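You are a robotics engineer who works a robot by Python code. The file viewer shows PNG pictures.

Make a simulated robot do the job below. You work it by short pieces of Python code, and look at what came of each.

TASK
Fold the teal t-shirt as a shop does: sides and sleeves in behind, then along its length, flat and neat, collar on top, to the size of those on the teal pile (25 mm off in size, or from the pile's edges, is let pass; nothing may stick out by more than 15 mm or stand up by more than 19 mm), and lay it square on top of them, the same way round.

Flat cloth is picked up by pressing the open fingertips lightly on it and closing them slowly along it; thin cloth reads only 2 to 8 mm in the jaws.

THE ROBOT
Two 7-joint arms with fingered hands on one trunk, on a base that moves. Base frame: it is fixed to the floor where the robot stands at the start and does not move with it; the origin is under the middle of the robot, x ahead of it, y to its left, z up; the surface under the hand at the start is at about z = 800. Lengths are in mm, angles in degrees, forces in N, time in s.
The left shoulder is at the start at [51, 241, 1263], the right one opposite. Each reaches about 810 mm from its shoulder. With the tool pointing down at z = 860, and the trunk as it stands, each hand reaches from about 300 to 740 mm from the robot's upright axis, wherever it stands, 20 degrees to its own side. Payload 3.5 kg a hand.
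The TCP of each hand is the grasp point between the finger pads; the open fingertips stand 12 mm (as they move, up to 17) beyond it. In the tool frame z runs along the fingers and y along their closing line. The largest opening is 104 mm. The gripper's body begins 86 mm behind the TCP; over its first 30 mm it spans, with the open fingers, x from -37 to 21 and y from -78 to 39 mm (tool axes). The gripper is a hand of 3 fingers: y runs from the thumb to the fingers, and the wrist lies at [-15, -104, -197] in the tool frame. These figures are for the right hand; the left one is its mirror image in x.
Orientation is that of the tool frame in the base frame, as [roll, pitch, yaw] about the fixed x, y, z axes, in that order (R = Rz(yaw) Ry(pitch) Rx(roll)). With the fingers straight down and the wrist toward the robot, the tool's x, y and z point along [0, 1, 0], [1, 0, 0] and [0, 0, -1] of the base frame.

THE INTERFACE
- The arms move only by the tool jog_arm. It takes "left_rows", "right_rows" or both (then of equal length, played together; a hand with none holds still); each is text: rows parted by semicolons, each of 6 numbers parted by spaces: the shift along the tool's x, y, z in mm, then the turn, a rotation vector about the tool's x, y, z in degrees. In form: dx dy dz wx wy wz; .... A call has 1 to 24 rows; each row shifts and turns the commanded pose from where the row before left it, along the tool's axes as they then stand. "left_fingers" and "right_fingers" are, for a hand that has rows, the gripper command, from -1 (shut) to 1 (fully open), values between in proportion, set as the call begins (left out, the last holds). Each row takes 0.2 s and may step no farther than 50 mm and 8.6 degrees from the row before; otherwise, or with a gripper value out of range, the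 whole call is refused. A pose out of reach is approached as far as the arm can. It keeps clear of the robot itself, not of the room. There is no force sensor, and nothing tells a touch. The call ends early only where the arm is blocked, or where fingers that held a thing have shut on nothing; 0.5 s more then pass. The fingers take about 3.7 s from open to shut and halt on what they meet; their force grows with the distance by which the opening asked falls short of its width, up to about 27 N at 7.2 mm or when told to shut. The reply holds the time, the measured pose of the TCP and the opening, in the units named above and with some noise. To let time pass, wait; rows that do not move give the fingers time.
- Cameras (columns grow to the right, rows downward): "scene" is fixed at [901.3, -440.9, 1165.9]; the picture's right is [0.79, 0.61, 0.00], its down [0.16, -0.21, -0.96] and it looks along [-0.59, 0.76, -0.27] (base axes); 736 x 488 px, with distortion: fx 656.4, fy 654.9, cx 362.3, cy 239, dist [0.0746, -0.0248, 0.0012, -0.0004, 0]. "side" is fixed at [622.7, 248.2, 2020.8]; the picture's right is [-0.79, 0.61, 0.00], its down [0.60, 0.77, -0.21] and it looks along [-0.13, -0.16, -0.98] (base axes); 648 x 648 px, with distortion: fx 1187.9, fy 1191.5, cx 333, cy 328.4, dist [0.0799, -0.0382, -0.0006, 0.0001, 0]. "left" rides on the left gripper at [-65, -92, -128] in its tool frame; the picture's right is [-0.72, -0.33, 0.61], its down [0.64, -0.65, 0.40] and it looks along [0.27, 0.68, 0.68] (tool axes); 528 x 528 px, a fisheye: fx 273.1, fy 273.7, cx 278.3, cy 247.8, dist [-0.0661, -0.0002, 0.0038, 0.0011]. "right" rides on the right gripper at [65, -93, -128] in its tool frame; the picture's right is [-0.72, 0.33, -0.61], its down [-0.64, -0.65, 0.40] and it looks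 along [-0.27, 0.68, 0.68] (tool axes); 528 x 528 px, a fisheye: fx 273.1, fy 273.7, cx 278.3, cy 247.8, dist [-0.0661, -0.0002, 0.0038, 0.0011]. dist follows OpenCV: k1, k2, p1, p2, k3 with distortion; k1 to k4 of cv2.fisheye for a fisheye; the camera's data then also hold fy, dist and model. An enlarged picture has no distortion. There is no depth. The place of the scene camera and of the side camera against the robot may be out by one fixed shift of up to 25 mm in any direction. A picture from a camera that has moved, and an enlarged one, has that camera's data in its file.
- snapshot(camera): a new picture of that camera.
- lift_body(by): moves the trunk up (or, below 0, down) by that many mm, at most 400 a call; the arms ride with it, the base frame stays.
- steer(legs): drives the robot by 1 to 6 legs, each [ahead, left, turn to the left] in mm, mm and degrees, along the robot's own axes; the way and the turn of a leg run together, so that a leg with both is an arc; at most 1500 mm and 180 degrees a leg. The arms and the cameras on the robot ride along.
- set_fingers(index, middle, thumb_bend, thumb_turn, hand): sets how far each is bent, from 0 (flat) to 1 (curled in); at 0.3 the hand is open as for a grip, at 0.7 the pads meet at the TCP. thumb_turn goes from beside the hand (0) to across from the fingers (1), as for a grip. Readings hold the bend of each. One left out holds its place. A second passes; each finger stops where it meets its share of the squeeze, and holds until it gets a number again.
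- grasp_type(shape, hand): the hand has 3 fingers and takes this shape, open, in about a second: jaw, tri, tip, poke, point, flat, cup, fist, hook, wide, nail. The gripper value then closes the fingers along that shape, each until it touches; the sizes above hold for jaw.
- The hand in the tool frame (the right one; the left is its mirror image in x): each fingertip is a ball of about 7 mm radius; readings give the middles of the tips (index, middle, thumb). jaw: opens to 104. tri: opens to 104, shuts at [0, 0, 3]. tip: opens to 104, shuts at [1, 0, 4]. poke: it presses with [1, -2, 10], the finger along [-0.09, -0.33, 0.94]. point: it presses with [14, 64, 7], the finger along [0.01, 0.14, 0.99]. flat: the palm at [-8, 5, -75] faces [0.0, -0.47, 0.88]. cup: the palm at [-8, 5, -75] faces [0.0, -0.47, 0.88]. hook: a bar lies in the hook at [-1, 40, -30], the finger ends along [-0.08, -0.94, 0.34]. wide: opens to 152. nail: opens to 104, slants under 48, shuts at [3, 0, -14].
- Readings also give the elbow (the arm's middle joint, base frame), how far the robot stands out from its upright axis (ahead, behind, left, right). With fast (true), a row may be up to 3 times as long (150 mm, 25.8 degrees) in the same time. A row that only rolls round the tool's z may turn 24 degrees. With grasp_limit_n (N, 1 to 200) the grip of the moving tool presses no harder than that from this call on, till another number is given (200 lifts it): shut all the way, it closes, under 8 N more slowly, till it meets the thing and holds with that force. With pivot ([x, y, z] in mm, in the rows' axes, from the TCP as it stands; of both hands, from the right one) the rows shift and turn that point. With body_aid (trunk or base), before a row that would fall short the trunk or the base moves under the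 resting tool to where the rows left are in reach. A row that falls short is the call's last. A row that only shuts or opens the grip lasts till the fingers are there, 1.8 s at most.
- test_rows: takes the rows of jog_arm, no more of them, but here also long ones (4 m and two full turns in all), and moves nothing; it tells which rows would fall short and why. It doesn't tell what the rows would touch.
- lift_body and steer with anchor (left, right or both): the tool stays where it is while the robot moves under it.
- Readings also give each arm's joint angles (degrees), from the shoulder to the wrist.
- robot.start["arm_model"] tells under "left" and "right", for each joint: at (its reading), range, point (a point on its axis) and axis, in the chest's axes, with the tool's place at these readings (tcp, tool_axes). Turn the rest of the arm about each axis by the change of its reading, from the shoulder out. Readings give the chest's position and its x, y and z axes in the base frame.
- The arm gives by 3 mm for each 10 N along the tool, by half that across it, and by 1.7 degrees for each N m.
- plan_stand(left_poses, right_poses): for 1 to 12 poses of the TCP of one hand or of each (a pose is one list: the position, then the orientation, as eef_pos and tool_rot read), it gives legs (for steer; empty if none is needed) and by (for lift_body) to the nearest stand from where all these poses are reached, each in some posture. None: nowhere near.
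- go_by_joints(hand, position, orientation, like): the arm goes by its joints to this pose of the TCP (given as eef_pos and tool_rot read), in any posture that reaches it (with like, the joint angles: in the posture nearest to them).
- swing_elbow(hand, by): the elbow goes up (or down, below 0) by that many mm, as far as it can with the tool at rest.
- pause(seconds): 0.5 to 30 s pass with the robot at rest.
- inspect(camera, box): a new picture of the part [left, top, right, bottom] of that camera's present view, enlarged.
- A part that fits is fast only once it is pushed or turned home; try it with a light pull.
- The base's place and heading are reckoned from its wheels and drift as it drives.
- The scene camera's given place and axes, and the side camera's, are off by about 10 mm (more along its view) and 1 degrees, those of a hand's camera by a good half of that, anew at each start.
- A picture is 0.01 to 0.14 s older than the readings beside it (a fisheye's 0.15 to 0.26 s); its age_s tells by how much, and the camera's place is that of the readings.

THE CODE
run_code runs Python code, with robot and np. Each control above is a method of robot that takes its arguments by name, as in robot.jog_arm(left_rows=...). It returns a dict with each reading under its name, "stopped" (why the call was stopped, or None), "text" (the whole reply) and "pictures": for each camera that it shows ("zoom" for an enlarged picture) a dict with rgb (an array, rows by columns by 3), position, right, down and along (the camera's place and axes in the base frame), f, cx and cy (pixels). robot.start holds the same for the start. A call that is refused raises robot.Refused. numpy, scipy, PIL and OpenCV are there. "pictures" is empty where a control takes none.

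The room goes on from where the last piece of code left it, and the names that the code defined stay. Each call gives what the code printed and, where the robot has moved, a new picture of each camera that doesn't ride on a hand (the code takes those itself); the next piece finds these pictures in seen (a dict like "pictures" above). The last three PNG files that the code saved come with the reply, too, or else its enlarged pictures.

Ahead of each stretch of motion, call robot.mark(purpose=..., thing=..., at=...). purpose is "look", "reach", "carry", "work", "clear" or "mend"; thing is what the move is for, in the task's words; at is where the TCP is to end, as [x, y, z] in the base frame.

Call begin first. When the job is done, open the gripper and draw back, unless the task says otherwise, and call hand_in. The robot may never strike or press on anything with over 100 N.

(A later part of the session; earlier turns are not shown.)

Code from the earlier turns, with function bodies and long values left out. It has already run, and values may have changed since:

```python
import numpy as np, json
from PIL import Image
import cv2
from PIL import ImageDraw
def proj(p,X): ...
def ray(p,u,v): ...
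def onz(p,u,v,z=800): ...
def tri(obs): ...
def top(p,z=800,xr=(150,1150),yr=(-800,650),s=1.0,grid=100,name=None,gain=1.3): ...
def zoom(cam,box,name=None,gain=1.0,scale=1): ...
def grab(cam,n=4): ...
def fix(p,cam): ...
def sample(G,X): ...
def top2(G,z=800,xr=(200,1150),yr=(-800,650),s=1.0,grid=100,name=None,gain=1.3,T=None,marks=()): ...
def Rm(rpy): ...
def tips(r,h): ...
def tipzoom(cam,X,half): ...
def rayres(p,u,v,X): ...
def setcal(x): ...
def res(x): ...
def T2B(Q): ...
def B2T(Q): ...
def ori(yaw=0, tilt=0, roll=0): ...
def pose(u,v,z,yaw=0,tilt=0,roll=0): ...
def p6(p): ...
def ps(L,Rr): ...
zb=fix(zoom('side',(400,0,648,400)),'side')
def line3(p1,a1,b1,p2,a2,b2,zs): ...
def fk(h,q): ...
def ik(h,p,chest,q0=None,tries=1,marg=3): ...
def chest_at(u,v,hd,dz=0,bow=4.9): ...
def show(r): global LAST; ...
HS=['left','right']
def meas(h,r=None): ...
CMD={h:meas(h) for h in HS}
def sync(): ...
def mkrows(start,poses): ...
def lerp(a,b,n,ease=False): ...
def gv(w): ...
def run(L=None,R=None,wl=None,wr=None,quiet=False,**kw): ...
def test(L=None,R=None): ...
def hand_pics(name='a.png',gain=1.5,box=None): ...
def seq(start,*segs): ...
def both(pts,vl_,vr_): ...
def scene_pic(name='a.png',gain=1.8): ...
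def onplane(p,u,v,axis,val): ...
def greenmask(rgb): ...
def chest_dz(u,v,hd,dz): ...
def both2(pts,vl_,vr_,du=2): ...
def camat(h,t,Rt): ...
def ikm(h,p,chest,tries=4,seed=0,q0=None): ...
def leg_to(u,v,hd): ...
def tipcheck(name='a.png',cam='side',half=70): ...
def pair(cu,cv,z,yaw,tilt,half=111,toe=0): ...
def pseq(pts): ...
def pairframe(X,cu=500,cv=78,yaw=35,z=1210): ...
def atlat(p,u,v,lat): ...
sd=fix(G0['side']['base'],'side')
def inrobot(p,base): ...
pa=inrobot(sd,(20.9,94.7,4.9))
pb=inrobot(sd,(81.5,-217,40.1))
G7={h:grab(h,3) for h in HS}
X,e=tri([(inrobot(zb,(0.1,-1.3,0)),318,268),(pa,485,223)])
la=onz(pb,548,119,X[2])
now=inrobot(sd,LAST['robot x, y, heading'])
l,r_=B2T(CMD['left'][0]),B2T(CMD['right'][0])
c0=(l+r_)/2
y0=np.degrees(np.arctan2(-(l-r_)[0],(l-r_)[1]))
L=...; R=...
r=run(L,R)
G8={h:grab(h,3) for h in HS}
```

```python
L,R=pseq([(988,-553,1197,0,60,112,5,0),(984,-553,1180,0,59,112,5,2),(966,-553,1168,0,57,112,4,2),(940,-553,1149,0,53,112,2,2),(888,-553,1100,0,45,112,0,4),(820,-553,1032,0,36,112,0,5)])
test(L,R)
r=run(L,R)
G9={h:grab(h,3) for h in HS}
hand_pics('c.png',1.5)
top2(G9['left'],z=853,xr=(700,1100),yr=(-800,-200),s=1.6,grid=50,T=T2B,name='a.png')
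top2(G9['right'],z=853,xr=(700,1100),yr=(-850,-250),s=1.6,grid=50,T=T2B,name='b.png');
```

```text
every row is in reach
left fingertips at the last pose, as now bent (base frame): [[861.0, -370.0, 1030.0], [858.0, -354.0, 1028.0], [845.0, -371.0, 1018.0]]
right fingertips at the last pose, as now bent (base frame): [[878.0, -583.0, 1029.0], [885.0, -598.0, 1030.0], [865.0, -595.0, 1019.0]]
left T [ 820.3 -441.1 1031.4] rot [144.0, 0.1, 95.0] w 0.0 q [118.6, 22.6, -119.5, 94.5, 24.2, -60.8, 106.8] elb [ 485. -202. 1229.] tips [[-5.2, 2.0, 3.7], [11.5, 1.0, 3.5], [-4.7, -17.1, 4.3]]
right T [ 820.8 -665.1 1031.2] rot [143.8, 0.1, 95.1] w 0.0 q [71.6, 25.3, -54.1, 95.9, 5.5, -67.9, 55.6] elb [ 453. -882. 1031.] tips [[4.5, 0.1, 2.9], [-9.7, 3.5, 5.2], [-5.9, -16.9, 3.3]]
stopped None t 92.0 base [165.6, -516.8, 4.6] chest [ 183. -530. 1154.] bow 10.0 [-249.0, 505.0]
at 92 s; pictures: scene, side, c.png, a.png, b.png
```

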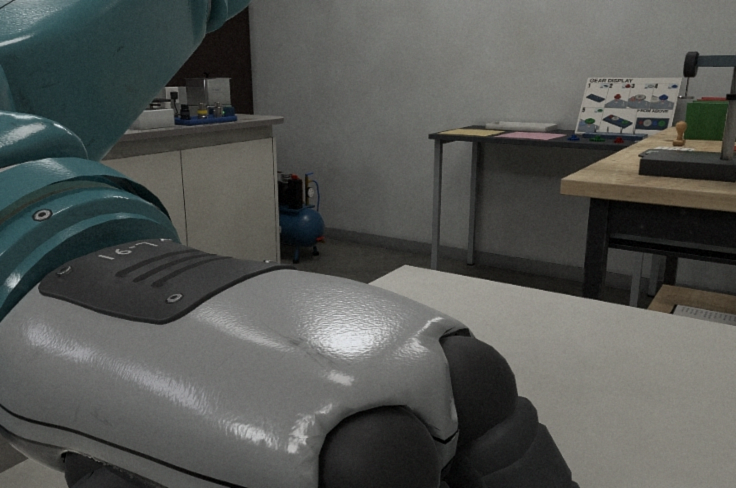

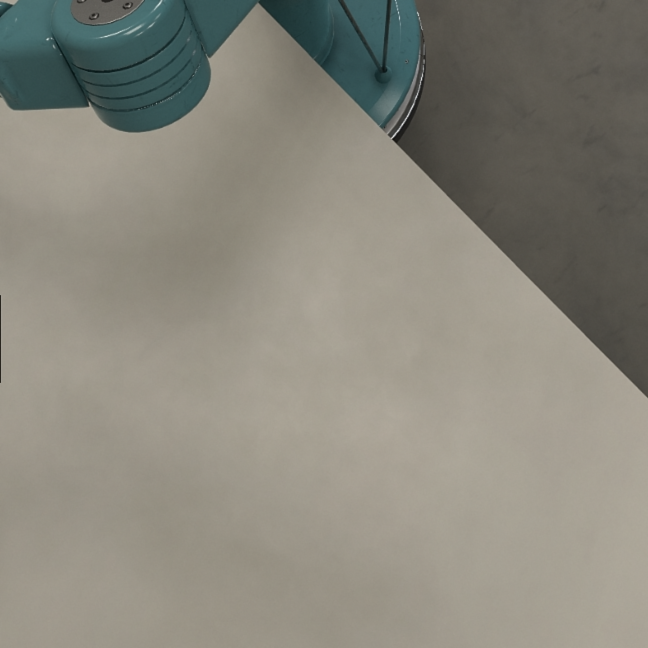

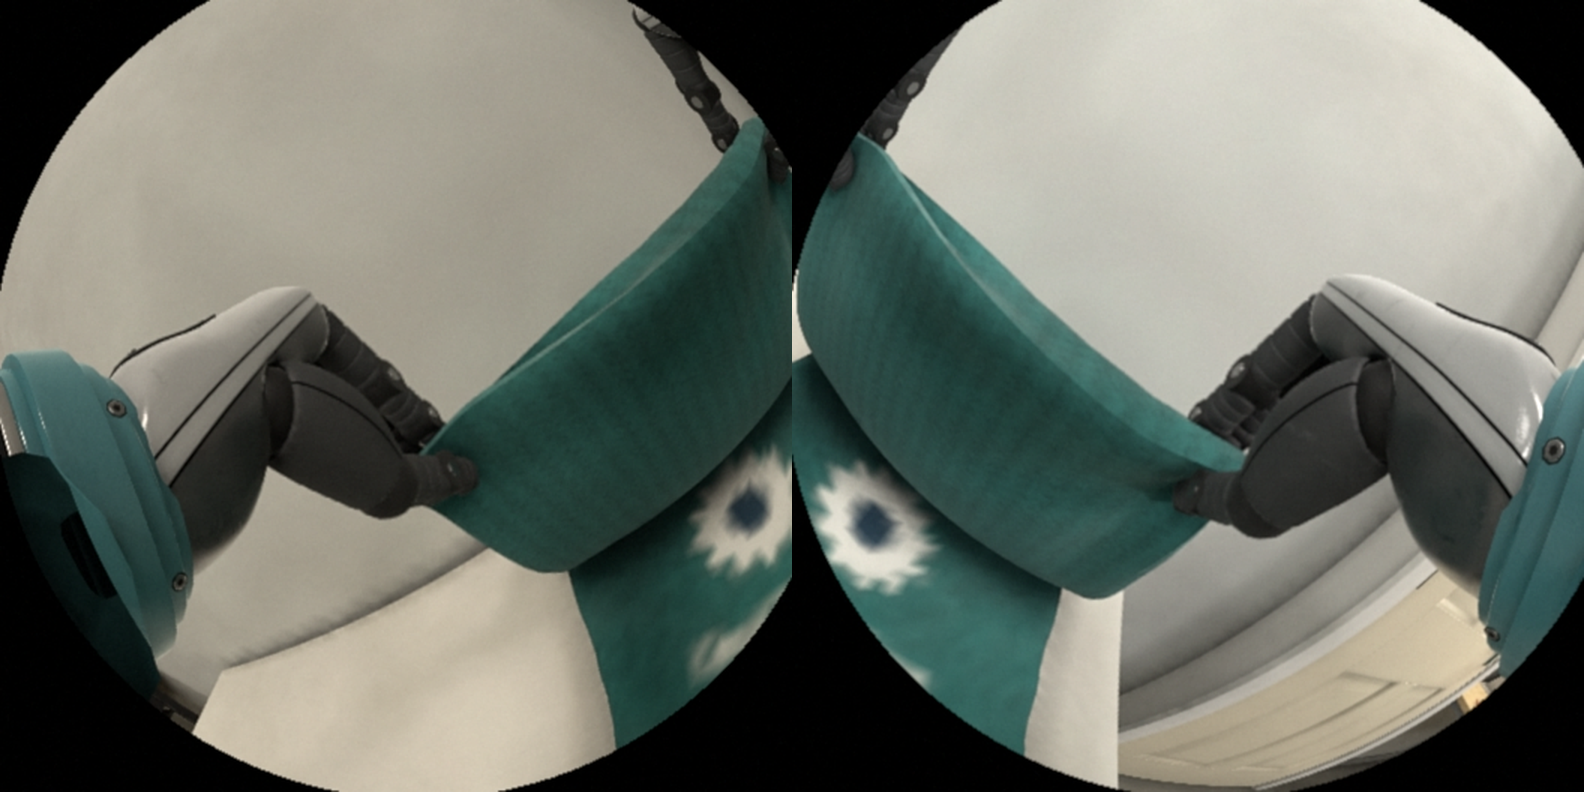

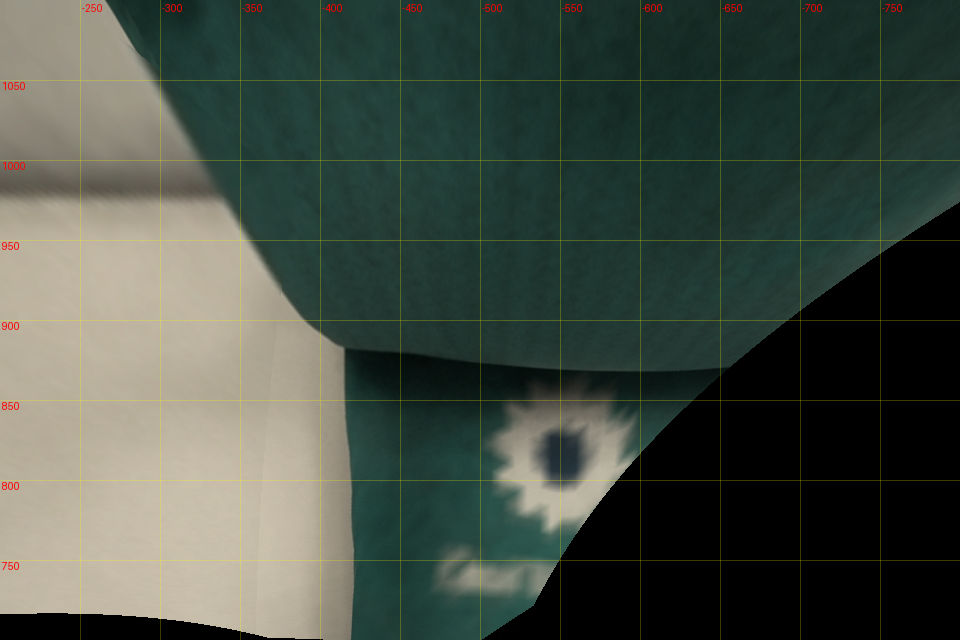

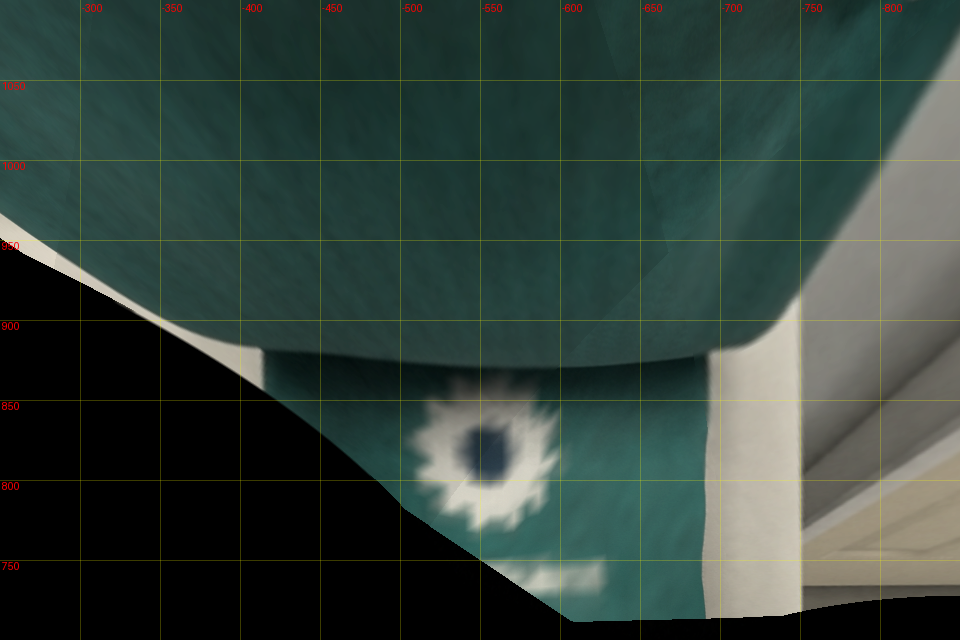

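```python
L,R=pseq([(820,-553,1032,0,36,112,0,0),(787,-552,1000,0,34,112,0,2),(708,-550,920,0,33,112,0,6),(678,-550,888,0,35,112,0,4)])
test(L,R)
r=run(L,R)
G10={h:grab(h,3) for h in HS}
hand_pics('c.png',1.5)
top2(G10['left'],z=860,xr=(560,1100),yr=(-800,-250),s=1.6,grid=50,T=T2B,name='a.png')
top2(G10['right'],z=860,xr=(560,1100),yr=(-850,-300),s=1.6,grid=50,T=T2B,name='b.png');
```

```text
every row is in reach
left fingertips at the last pose, as now bent (base frame): [[719.0, -380.0, 886.0], [716.0, -364.0, 885.0], [702.0, -381.0, 874.0]]
right fingertips at the last pose, as now bent (base frame): [[736.0, -593.0, 885.0], [742.0, -608.0, 886.0], [723.0, -605.0, 875.0]]
left T [ 677.4 -438.1  888.8] rot [145.1, -0.2, 95.0] w 0.0 q [100.9, 25.5, -125.3, 119.2, 2.2, -88.4, 121.4] elb [ 489. -186. 1139.] tips [[-5.2, 2.0, 3.7], [11.5, 1.0, 3.5], [-4.7, -17.1, 4.3]]
right T [ 678.2 -662.2  887.7] rot [145.2, 0.1, 95.3] w 0.0 q [46.6, 35.6, -63.0, 120.7, -17.5, -74.6, 71.4] elb [ 362. -928.  950.] tips [[4.5, 0.1, 2.9], [-10.0, 4.8, 4.7], [-5.9, -16.9, 3.3]]
stopped None t 96.4 base [165.6, -516.8, 4.6] chest [ 182. -530. 1155.] bow 9.9 [-249.0, 505.0]
at 97 s; pictures: scene, side, c.png, a.png, b.png
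```

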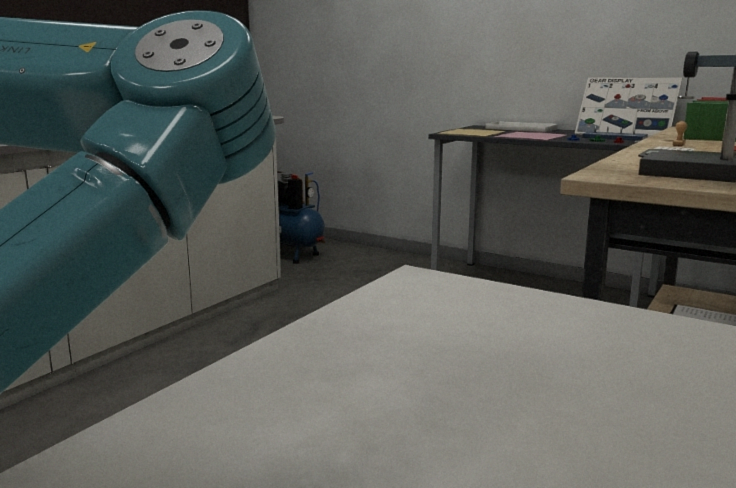

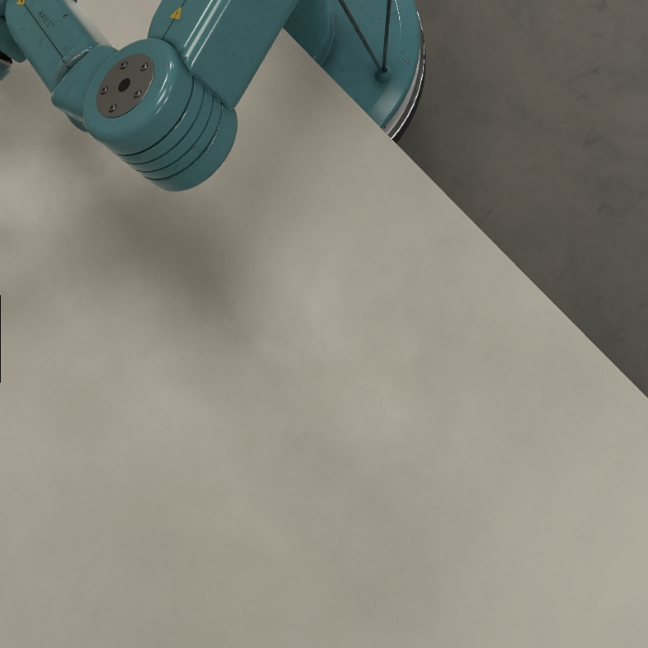

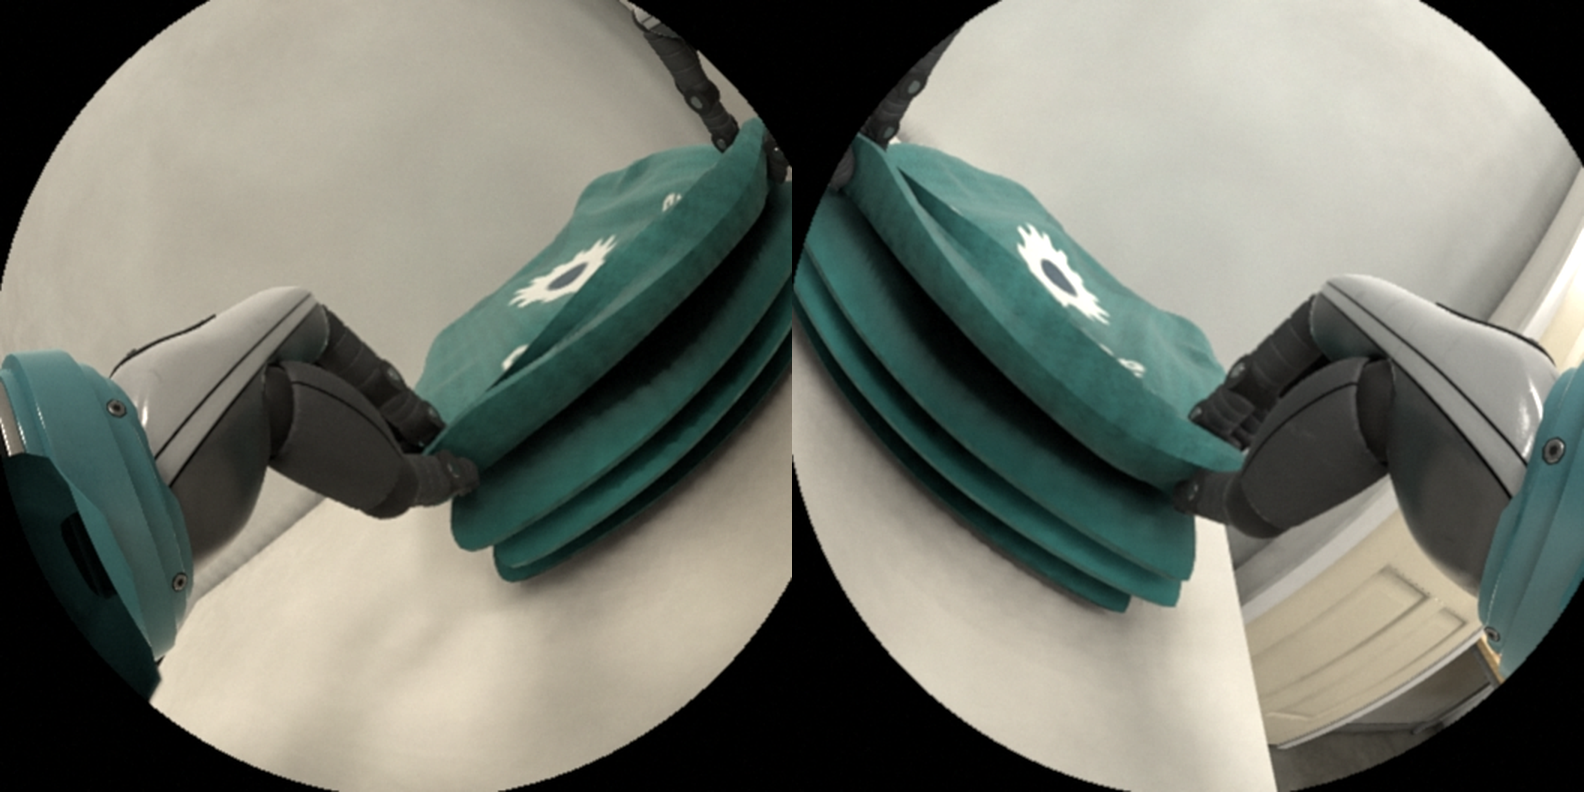

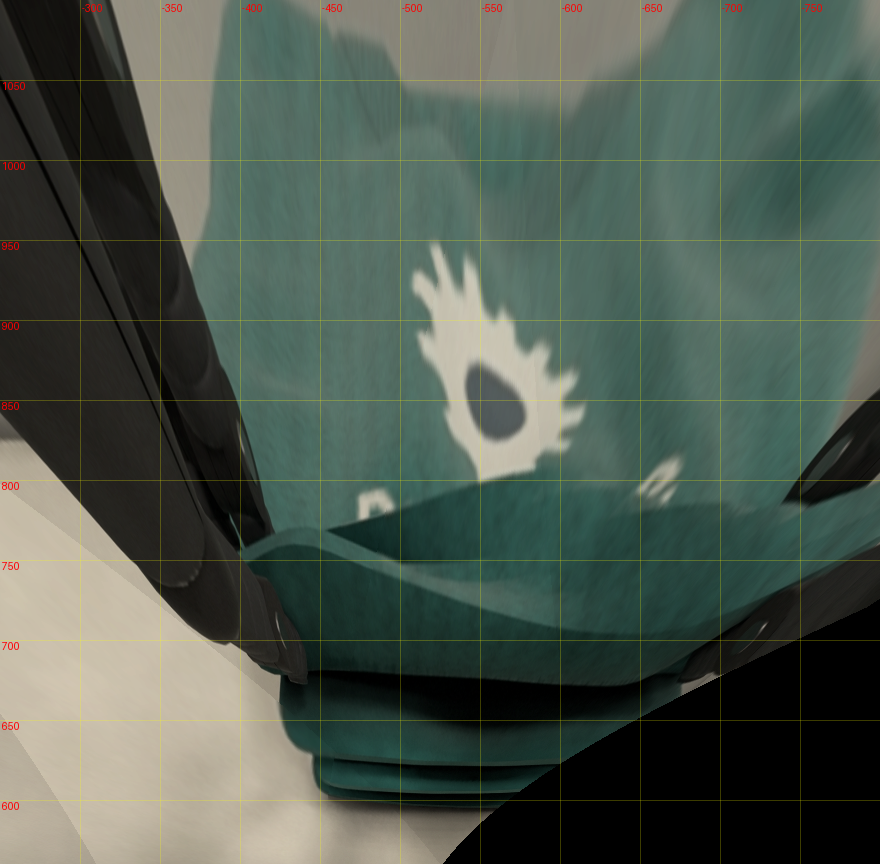

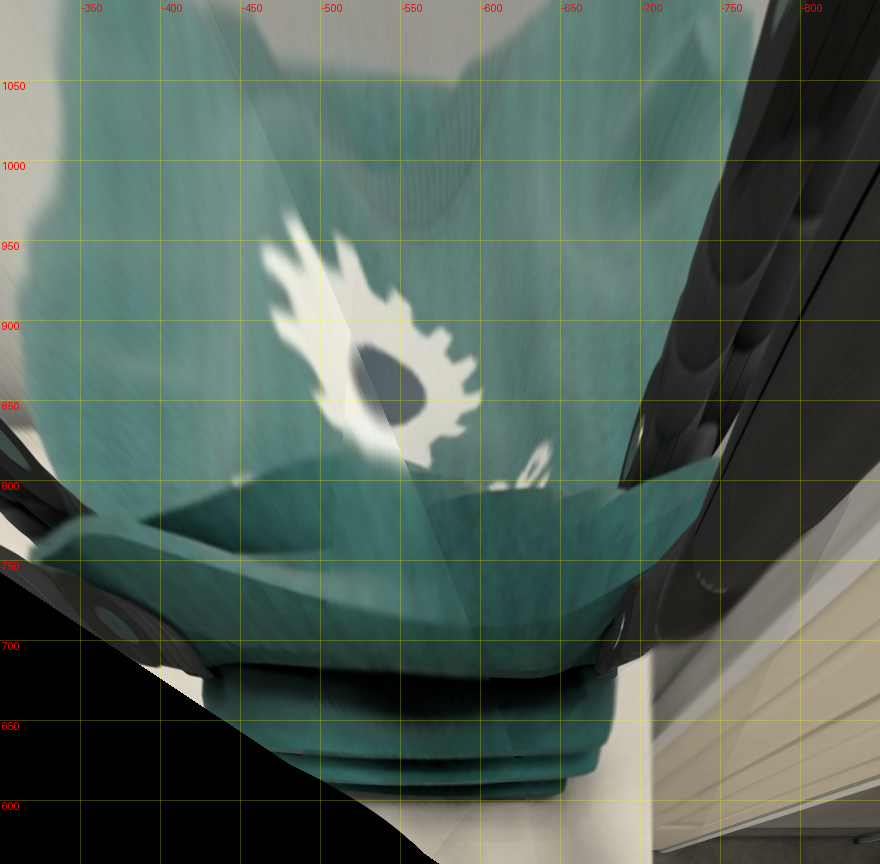

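```python
def tv2uv(G,u,v,z):
    b=fix(G['base'],G['cam']); uv=proj(b,T2B([[u,v,z]]))[0]; return (b,uv[0],uv[1])
X,e=tri([tv2uv(G10['left'],848,-559,860),tv2uv(G10['right'],859,-543,860)]); print('gear',B2T(X).round(1),e)
Zl=fix(zoom('left',(270,80,500,300),'a.png',1.7,2),'left'); Zr=fix(zoom('right',(50,80,300,310),'b.png',1.7,2),'right')
```

```text
gear [ 806.5 -551.9  872. ] [1.2880880342919614, 1.288088034291709]
at 100 s; pictures: a.png, b.png
```

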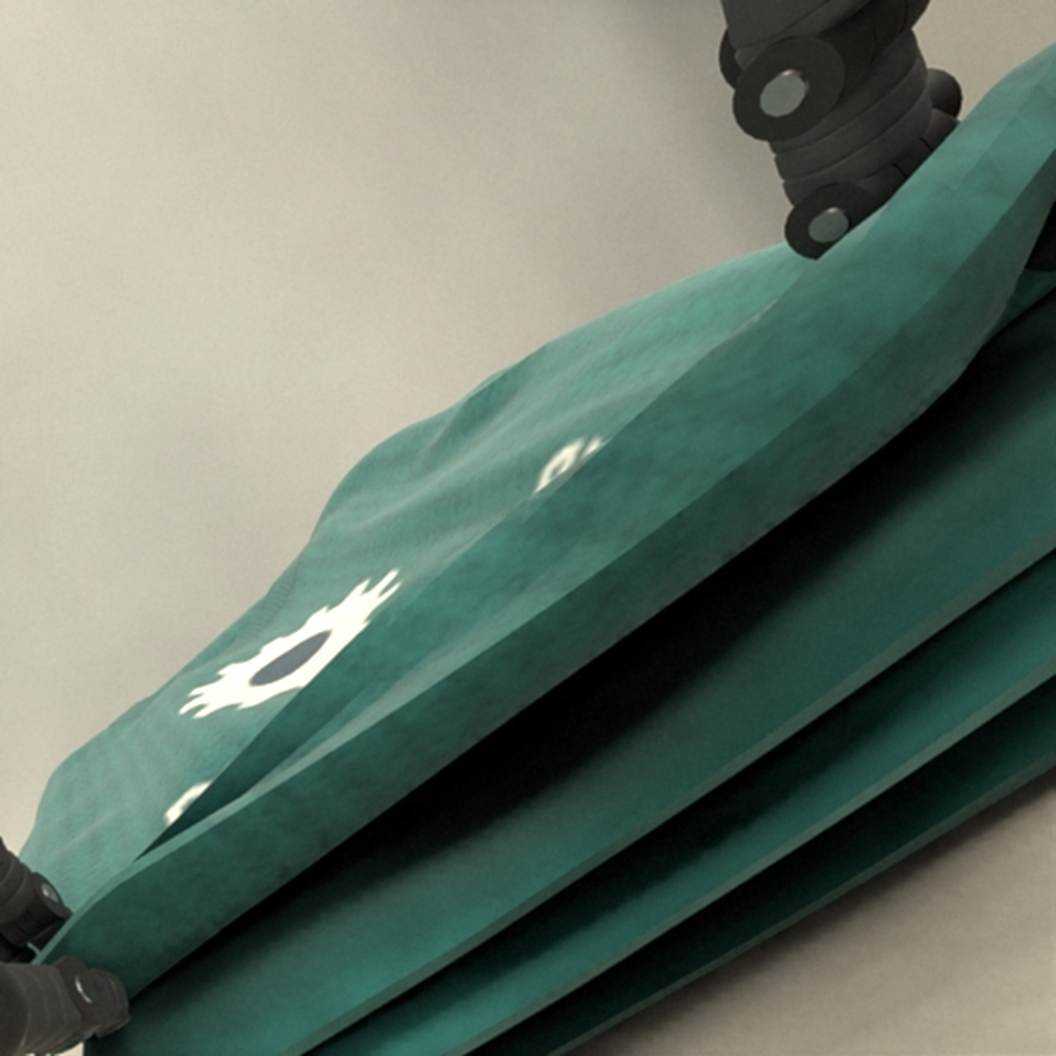

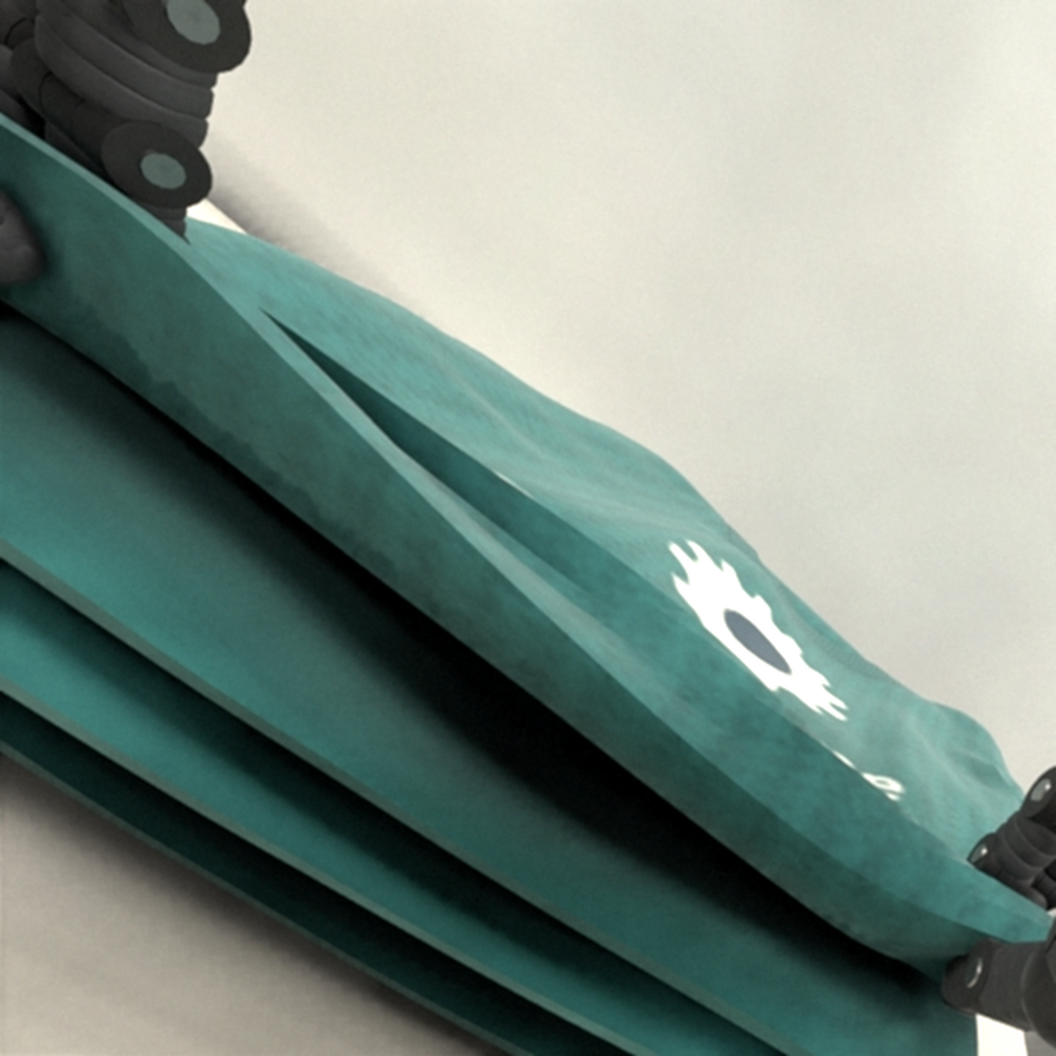

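```python
L,R=pseq([(678,-550,888,0,35,112,0,0),(666,-550,878,0,38,111,0,3)])
r=run(L,R,quiet=True)
robot.mark(purpose='clear',thing='folded teal t-shirt on the pile',at=[float(a) for a in T2B([610,-390,990])])
L,R=pseq([(666,-550,878,0,38,111,0,0),(665,-550,881,0,38,111,0,2),(663,-550,886,0,38,111,0,3),(640,-550,896,0,37,112,0,3),(615,-550,925,0,28,125,0,2),(615,-550,990,0,5,165,0,5)])
test(L,R)
r=run(L,R,wl=36,wr=36)
G11={h:grab(h,4) for h in HS}
hand_pics('c.png',1.5)
top2(G11['left'],z=872,xr=(580,1060),yr=(-780,-330),s=2.2,grid=50,T=T2B,name='a.png',gain=1.7)
top2(G11['right'],z=872,xr=(580,1060),yr=(-780,-330),s=2.2,grid=50,T=T2B,name='b.png',gain=1.5);
```

```text
every row is in reach
left fingertips at the last pose, as now bent (base frame): [[650.0, -333.0, 986.0], [646.0, -317.0, 986.0], [630.0, -335.0, 984.0]]
right fingertips at the last pose, as now bent (base frame): [[677.0, -652.0, 986.0], [682.0, -666.0, 986.0], [661.0, -664.0, 985.0]]
left T [ 615.1 -385.   990.1] rot [174.9, 0.0, 95.0] w 37.2 q [119.9, 44.7, -106.6, 129.5, 56.5, -77.2, 91.7] elb [ 431. -101. 1224.] tips [[-5.7, 24.8, 3.7], [11.4, 25.1, 4.6], [-1.0, -26.6, 2.8]]
right T [ 615.1 -714.6  989.2] rot [175.3, -0.1, 95.3] w 38.9 q [64.5, 39.1, -42.8, 129.3, 39.4, -105.9, 56.9] elb [ 408. -950. 1026.] tips [[5.4, 24.5, 3.8], [-11.1, 24.9, 4.4], [-0.8, -26.0, 3.4]]
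stopped None t 107.9 base [165.6, -516.8, 4.6] chest [ 182. -530. 1155.] bow 9.9 [-249.0, 505.0]
at 108 s; pictures: scene, side, c.png, a.png, b.png
```

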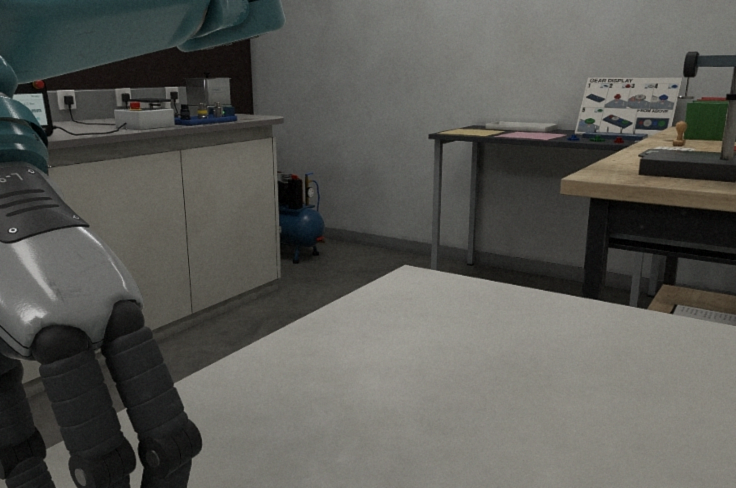

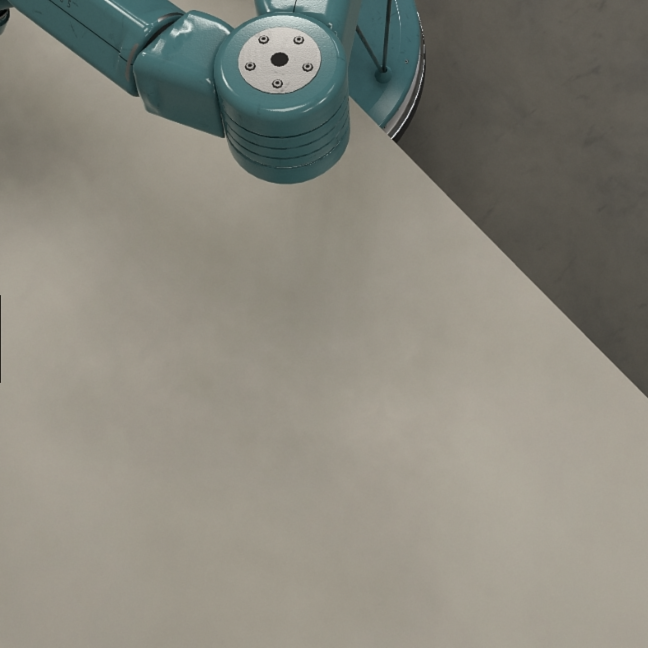

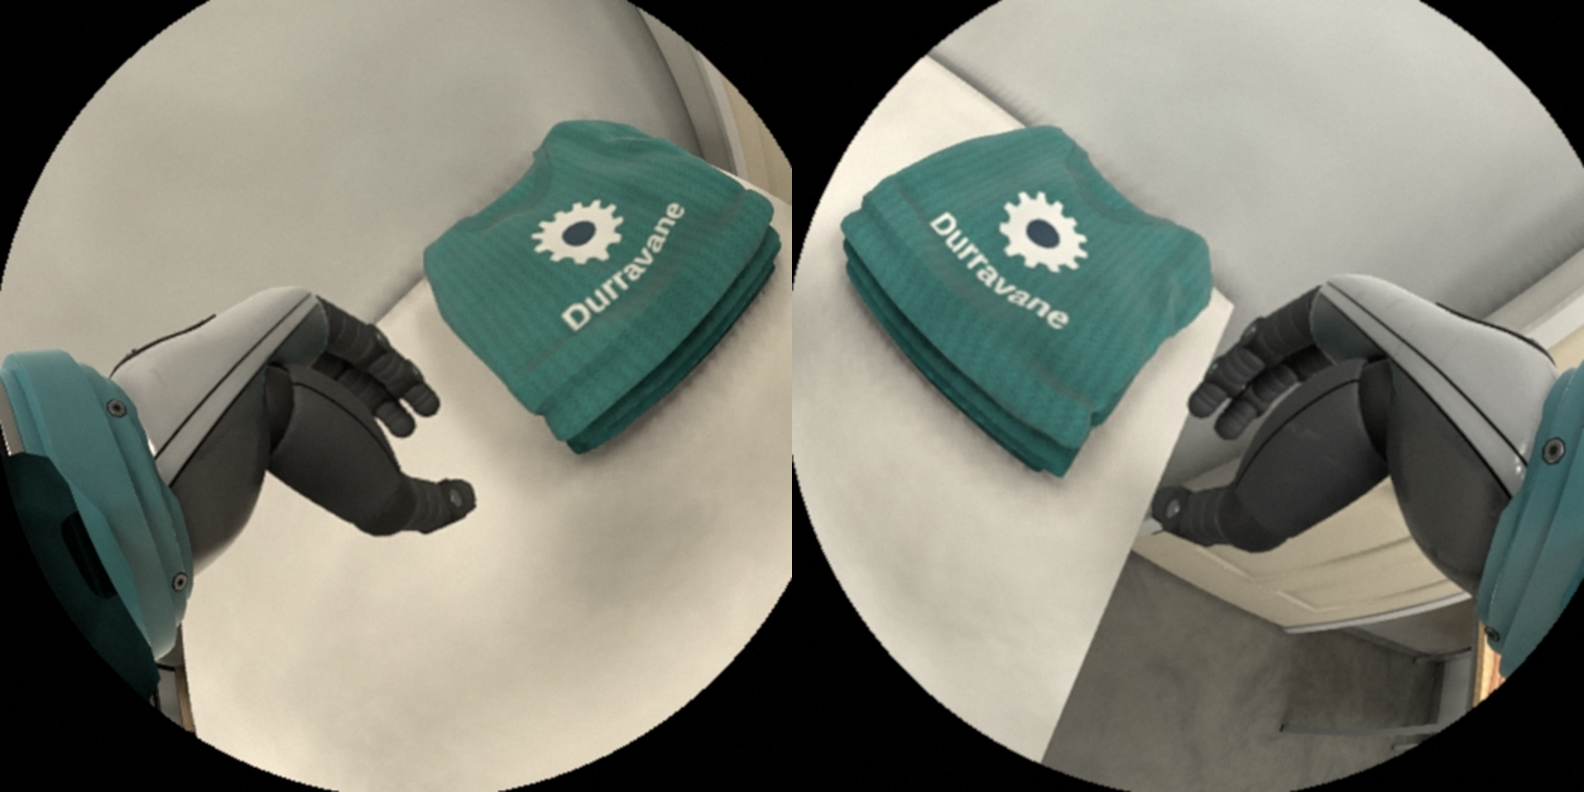

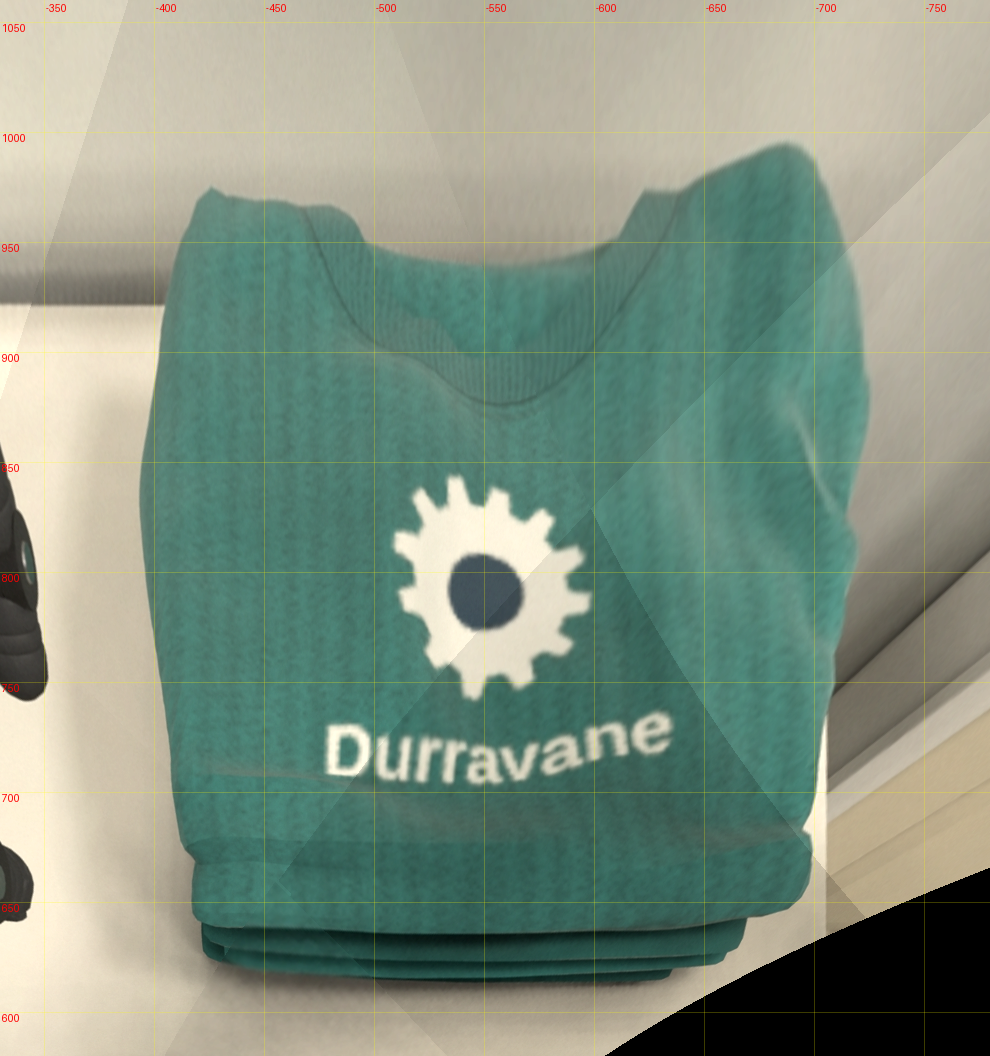

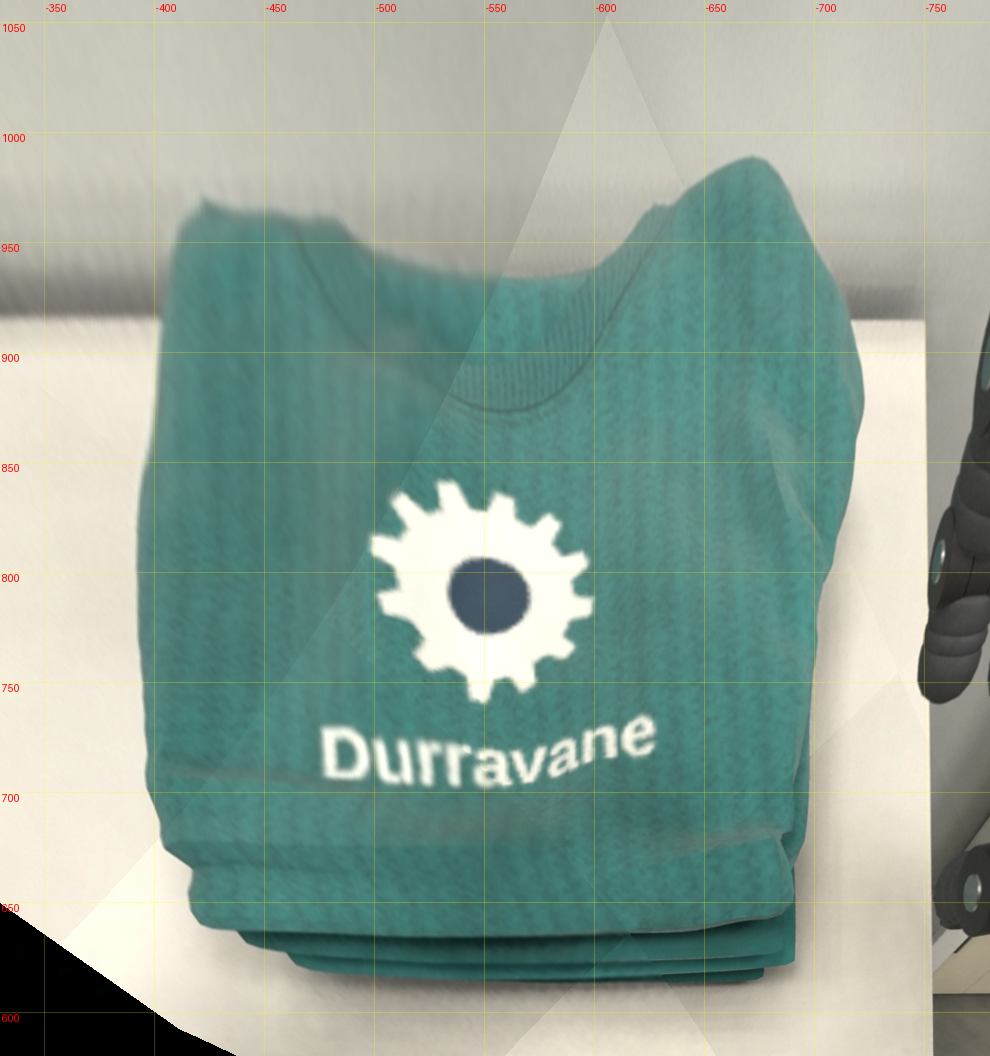

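```python
from scipy import ndimage as ndi
import matplotlib; matplotlib.use('Agg'); import matplotlib.pyplot as plt
def orth(G,z,xr,yr,s):
    xs=xr[1]-np.arange(int((xr[1]-xr[0])*s))/s; ys=yr[1]-np.arange(int((yr[1]-yr[0])*s))/s
    Y,X=np.meshgrid(ys,xs); return sample(G,T2B(np.stack([X,Y,np.full_like(X,z)],-1))).astype(np.float32)
def stereo(Ga,Gb,xr=(610,1020),yr=(-745,-370),zs=np.arange(845,915,1.5),s=1.0,du=0,win=9):
    def hp(im):
        g=np.log(im[...,1]+5); g=cv2.GaussianBlur(g,(0,0),0.9)-cv2.GaussianBlur(g,(0,0),4); return np.clip(g,-0.06,0.06)
    S=[];M=[]
    for z in zs:
        ia=orth(Ga,z,xr,yr,s); ib=orth(Gb,z,(xr[0]+du,xr[1]+du),yr,s); a=hp(ia); b=hp(ib)
        f=lambda x: cv2.GaussianBlur(x,(0,0),win)
        m=greenmask(ia)&greenmask(ib)
        S.append(f(a*b)/np.sqrt(f(a*a)*f(b*b)+1e-12)); M.append(m|((ia.min(-1)>120)&(ib.min(-1)>120)&False))
    S=np.array(S); k=S.argmax(0); return zs[k],S.max(0),np.take_along_axis(np.array(M),k[None],0)[0]
for du in [-4,-3,-2,-1,0]:
    H,C,M=stereo(G11['left'],G11['right'],zs=np.arange(855,900,3.),du=du,xr=(660,900),yr=(-680,-420)); print(du,C.mean())
```

```text
Traceback (most recent call last):
  File "code57", line 3, in <module>
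    import matplotlib; matplotlib.use('Agg'); import matplotlib.pyplot as plt
    ^^^^^^^^^^^^^^^^^
ModuleNotFoundError: No module named 'matplotlib'
at 108 s; pictures: none, as the robot has not moved
```

```python
def orth(G,z,xr,yr,s):
    xs=xr[1]-np.arange(int((xr[1]-xr[0])*s))/s; ys=yr[1]-np.arange(int((yr[1]-yr[0])*s))/s
    Y,X=np.meshgrid(ys,xs); return sample(G,T2B(np.stack([X,Y,np.full_like(X,z)],-1))).astype(np.float32)
def stereo(Ga,Gb,xr=(610,1020),yr=(-745,-370),zs=np.arange(845,915,1.5),s=1.0,du=0,win=7):
    def hp(im):
        g=np.log(im[...,1]+5); g=cv2.GaussianBlur(g,(0,0),0.9)-cv2.GaussianBlur(g,(0,0),4); return np.clip(g,-0.04,0.04)
    S=[];M=[];I=[]
    for z in zs:
        ia=orth(Ga,z,xr,yr,s); ib=orth(Gb,z,(xr[0]+du,xr[1]+du),yr,s); a=hp(ia); b=hp(ib)
        f=lambda x: cv2.GaussianBlur(x,(0,0),win)
        S.append(f(a*b)/np.sqrt(f(a*a)*f(b*b)+1e-12)); M.append(greenmask(ia)&greenmask(ib))
    S=np.array(S); k=S.argmax(0); return zs[k],S.max(0),np.take_along_axis(np.array(M),k[None],0)[0]
best=[]
for du in [-5,-4,-3,-2,-1,0]:
    H,C,M=stereo(G11['left'],G11['right'],zs=np.arange(855,900,2.),du=du,xr=(660,900),yr=(-680,-420)); print(du,C.mean()); best.append((C.mean(),du))
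du=max(best)[1]
def showH(H,C,M,xr=(610,1020),yr=(-745,-370),name='a.png',lo=850,hi=905,thr=0.35):
    im=cv2.applyColorMap(np.clip((H-lo)/(hi-lo)*255,0,255).astype(np.uint8),cv2.COLORMAP_TURBO)[...,::-1].copy(); im[(C<thr)]=60; im[~M]//=3
    k=3; I=Image.fromarray(im).resize((im.shape[1]*k,im.shape[0]*k),Image.NEAREST); d=ImageDraw.Draw(I)
    for u in range(int(np.ceil(xr[0]/25))*25,xr[1],25):
        d.text((2,(xr[1]-u)*k-5),str(u),fill=(255,255,255))
        for v in range(int(np.ceil(yr[0]/25))*25,yr[1],25):
            i,j=xr[1]-u,yr[1]-v
            if i<H.shape[0] and j<H.shape[1] and C[i,j]>thr and M[i,j]: d.text((j*k-8,i*k-5),'%d'%H[i,j],fill=(0,0,0))
    for v in range(int(np.ceil(yr[0]/25))*25,yr[1],25): d.text(((yr[1]-v)*k-10,2),str(v),fill=(255,255,255))
    I.save(name)
H,C,M=stereo(G11['left'],G11['right'],du=du); showH(H,C,M)
zoom('left',(270,70,528,320),'b.png',1.8,2); zoom('right',(20,70,300,330),'c.png',1.6,2);
```

```text
-5 0.5398147
-4 0.594636
-3 0.65572506
-2 0.70083433
-1 0.688616
0 0.62441224
at 108 s; pictures: a.png, b.png, c.png
```

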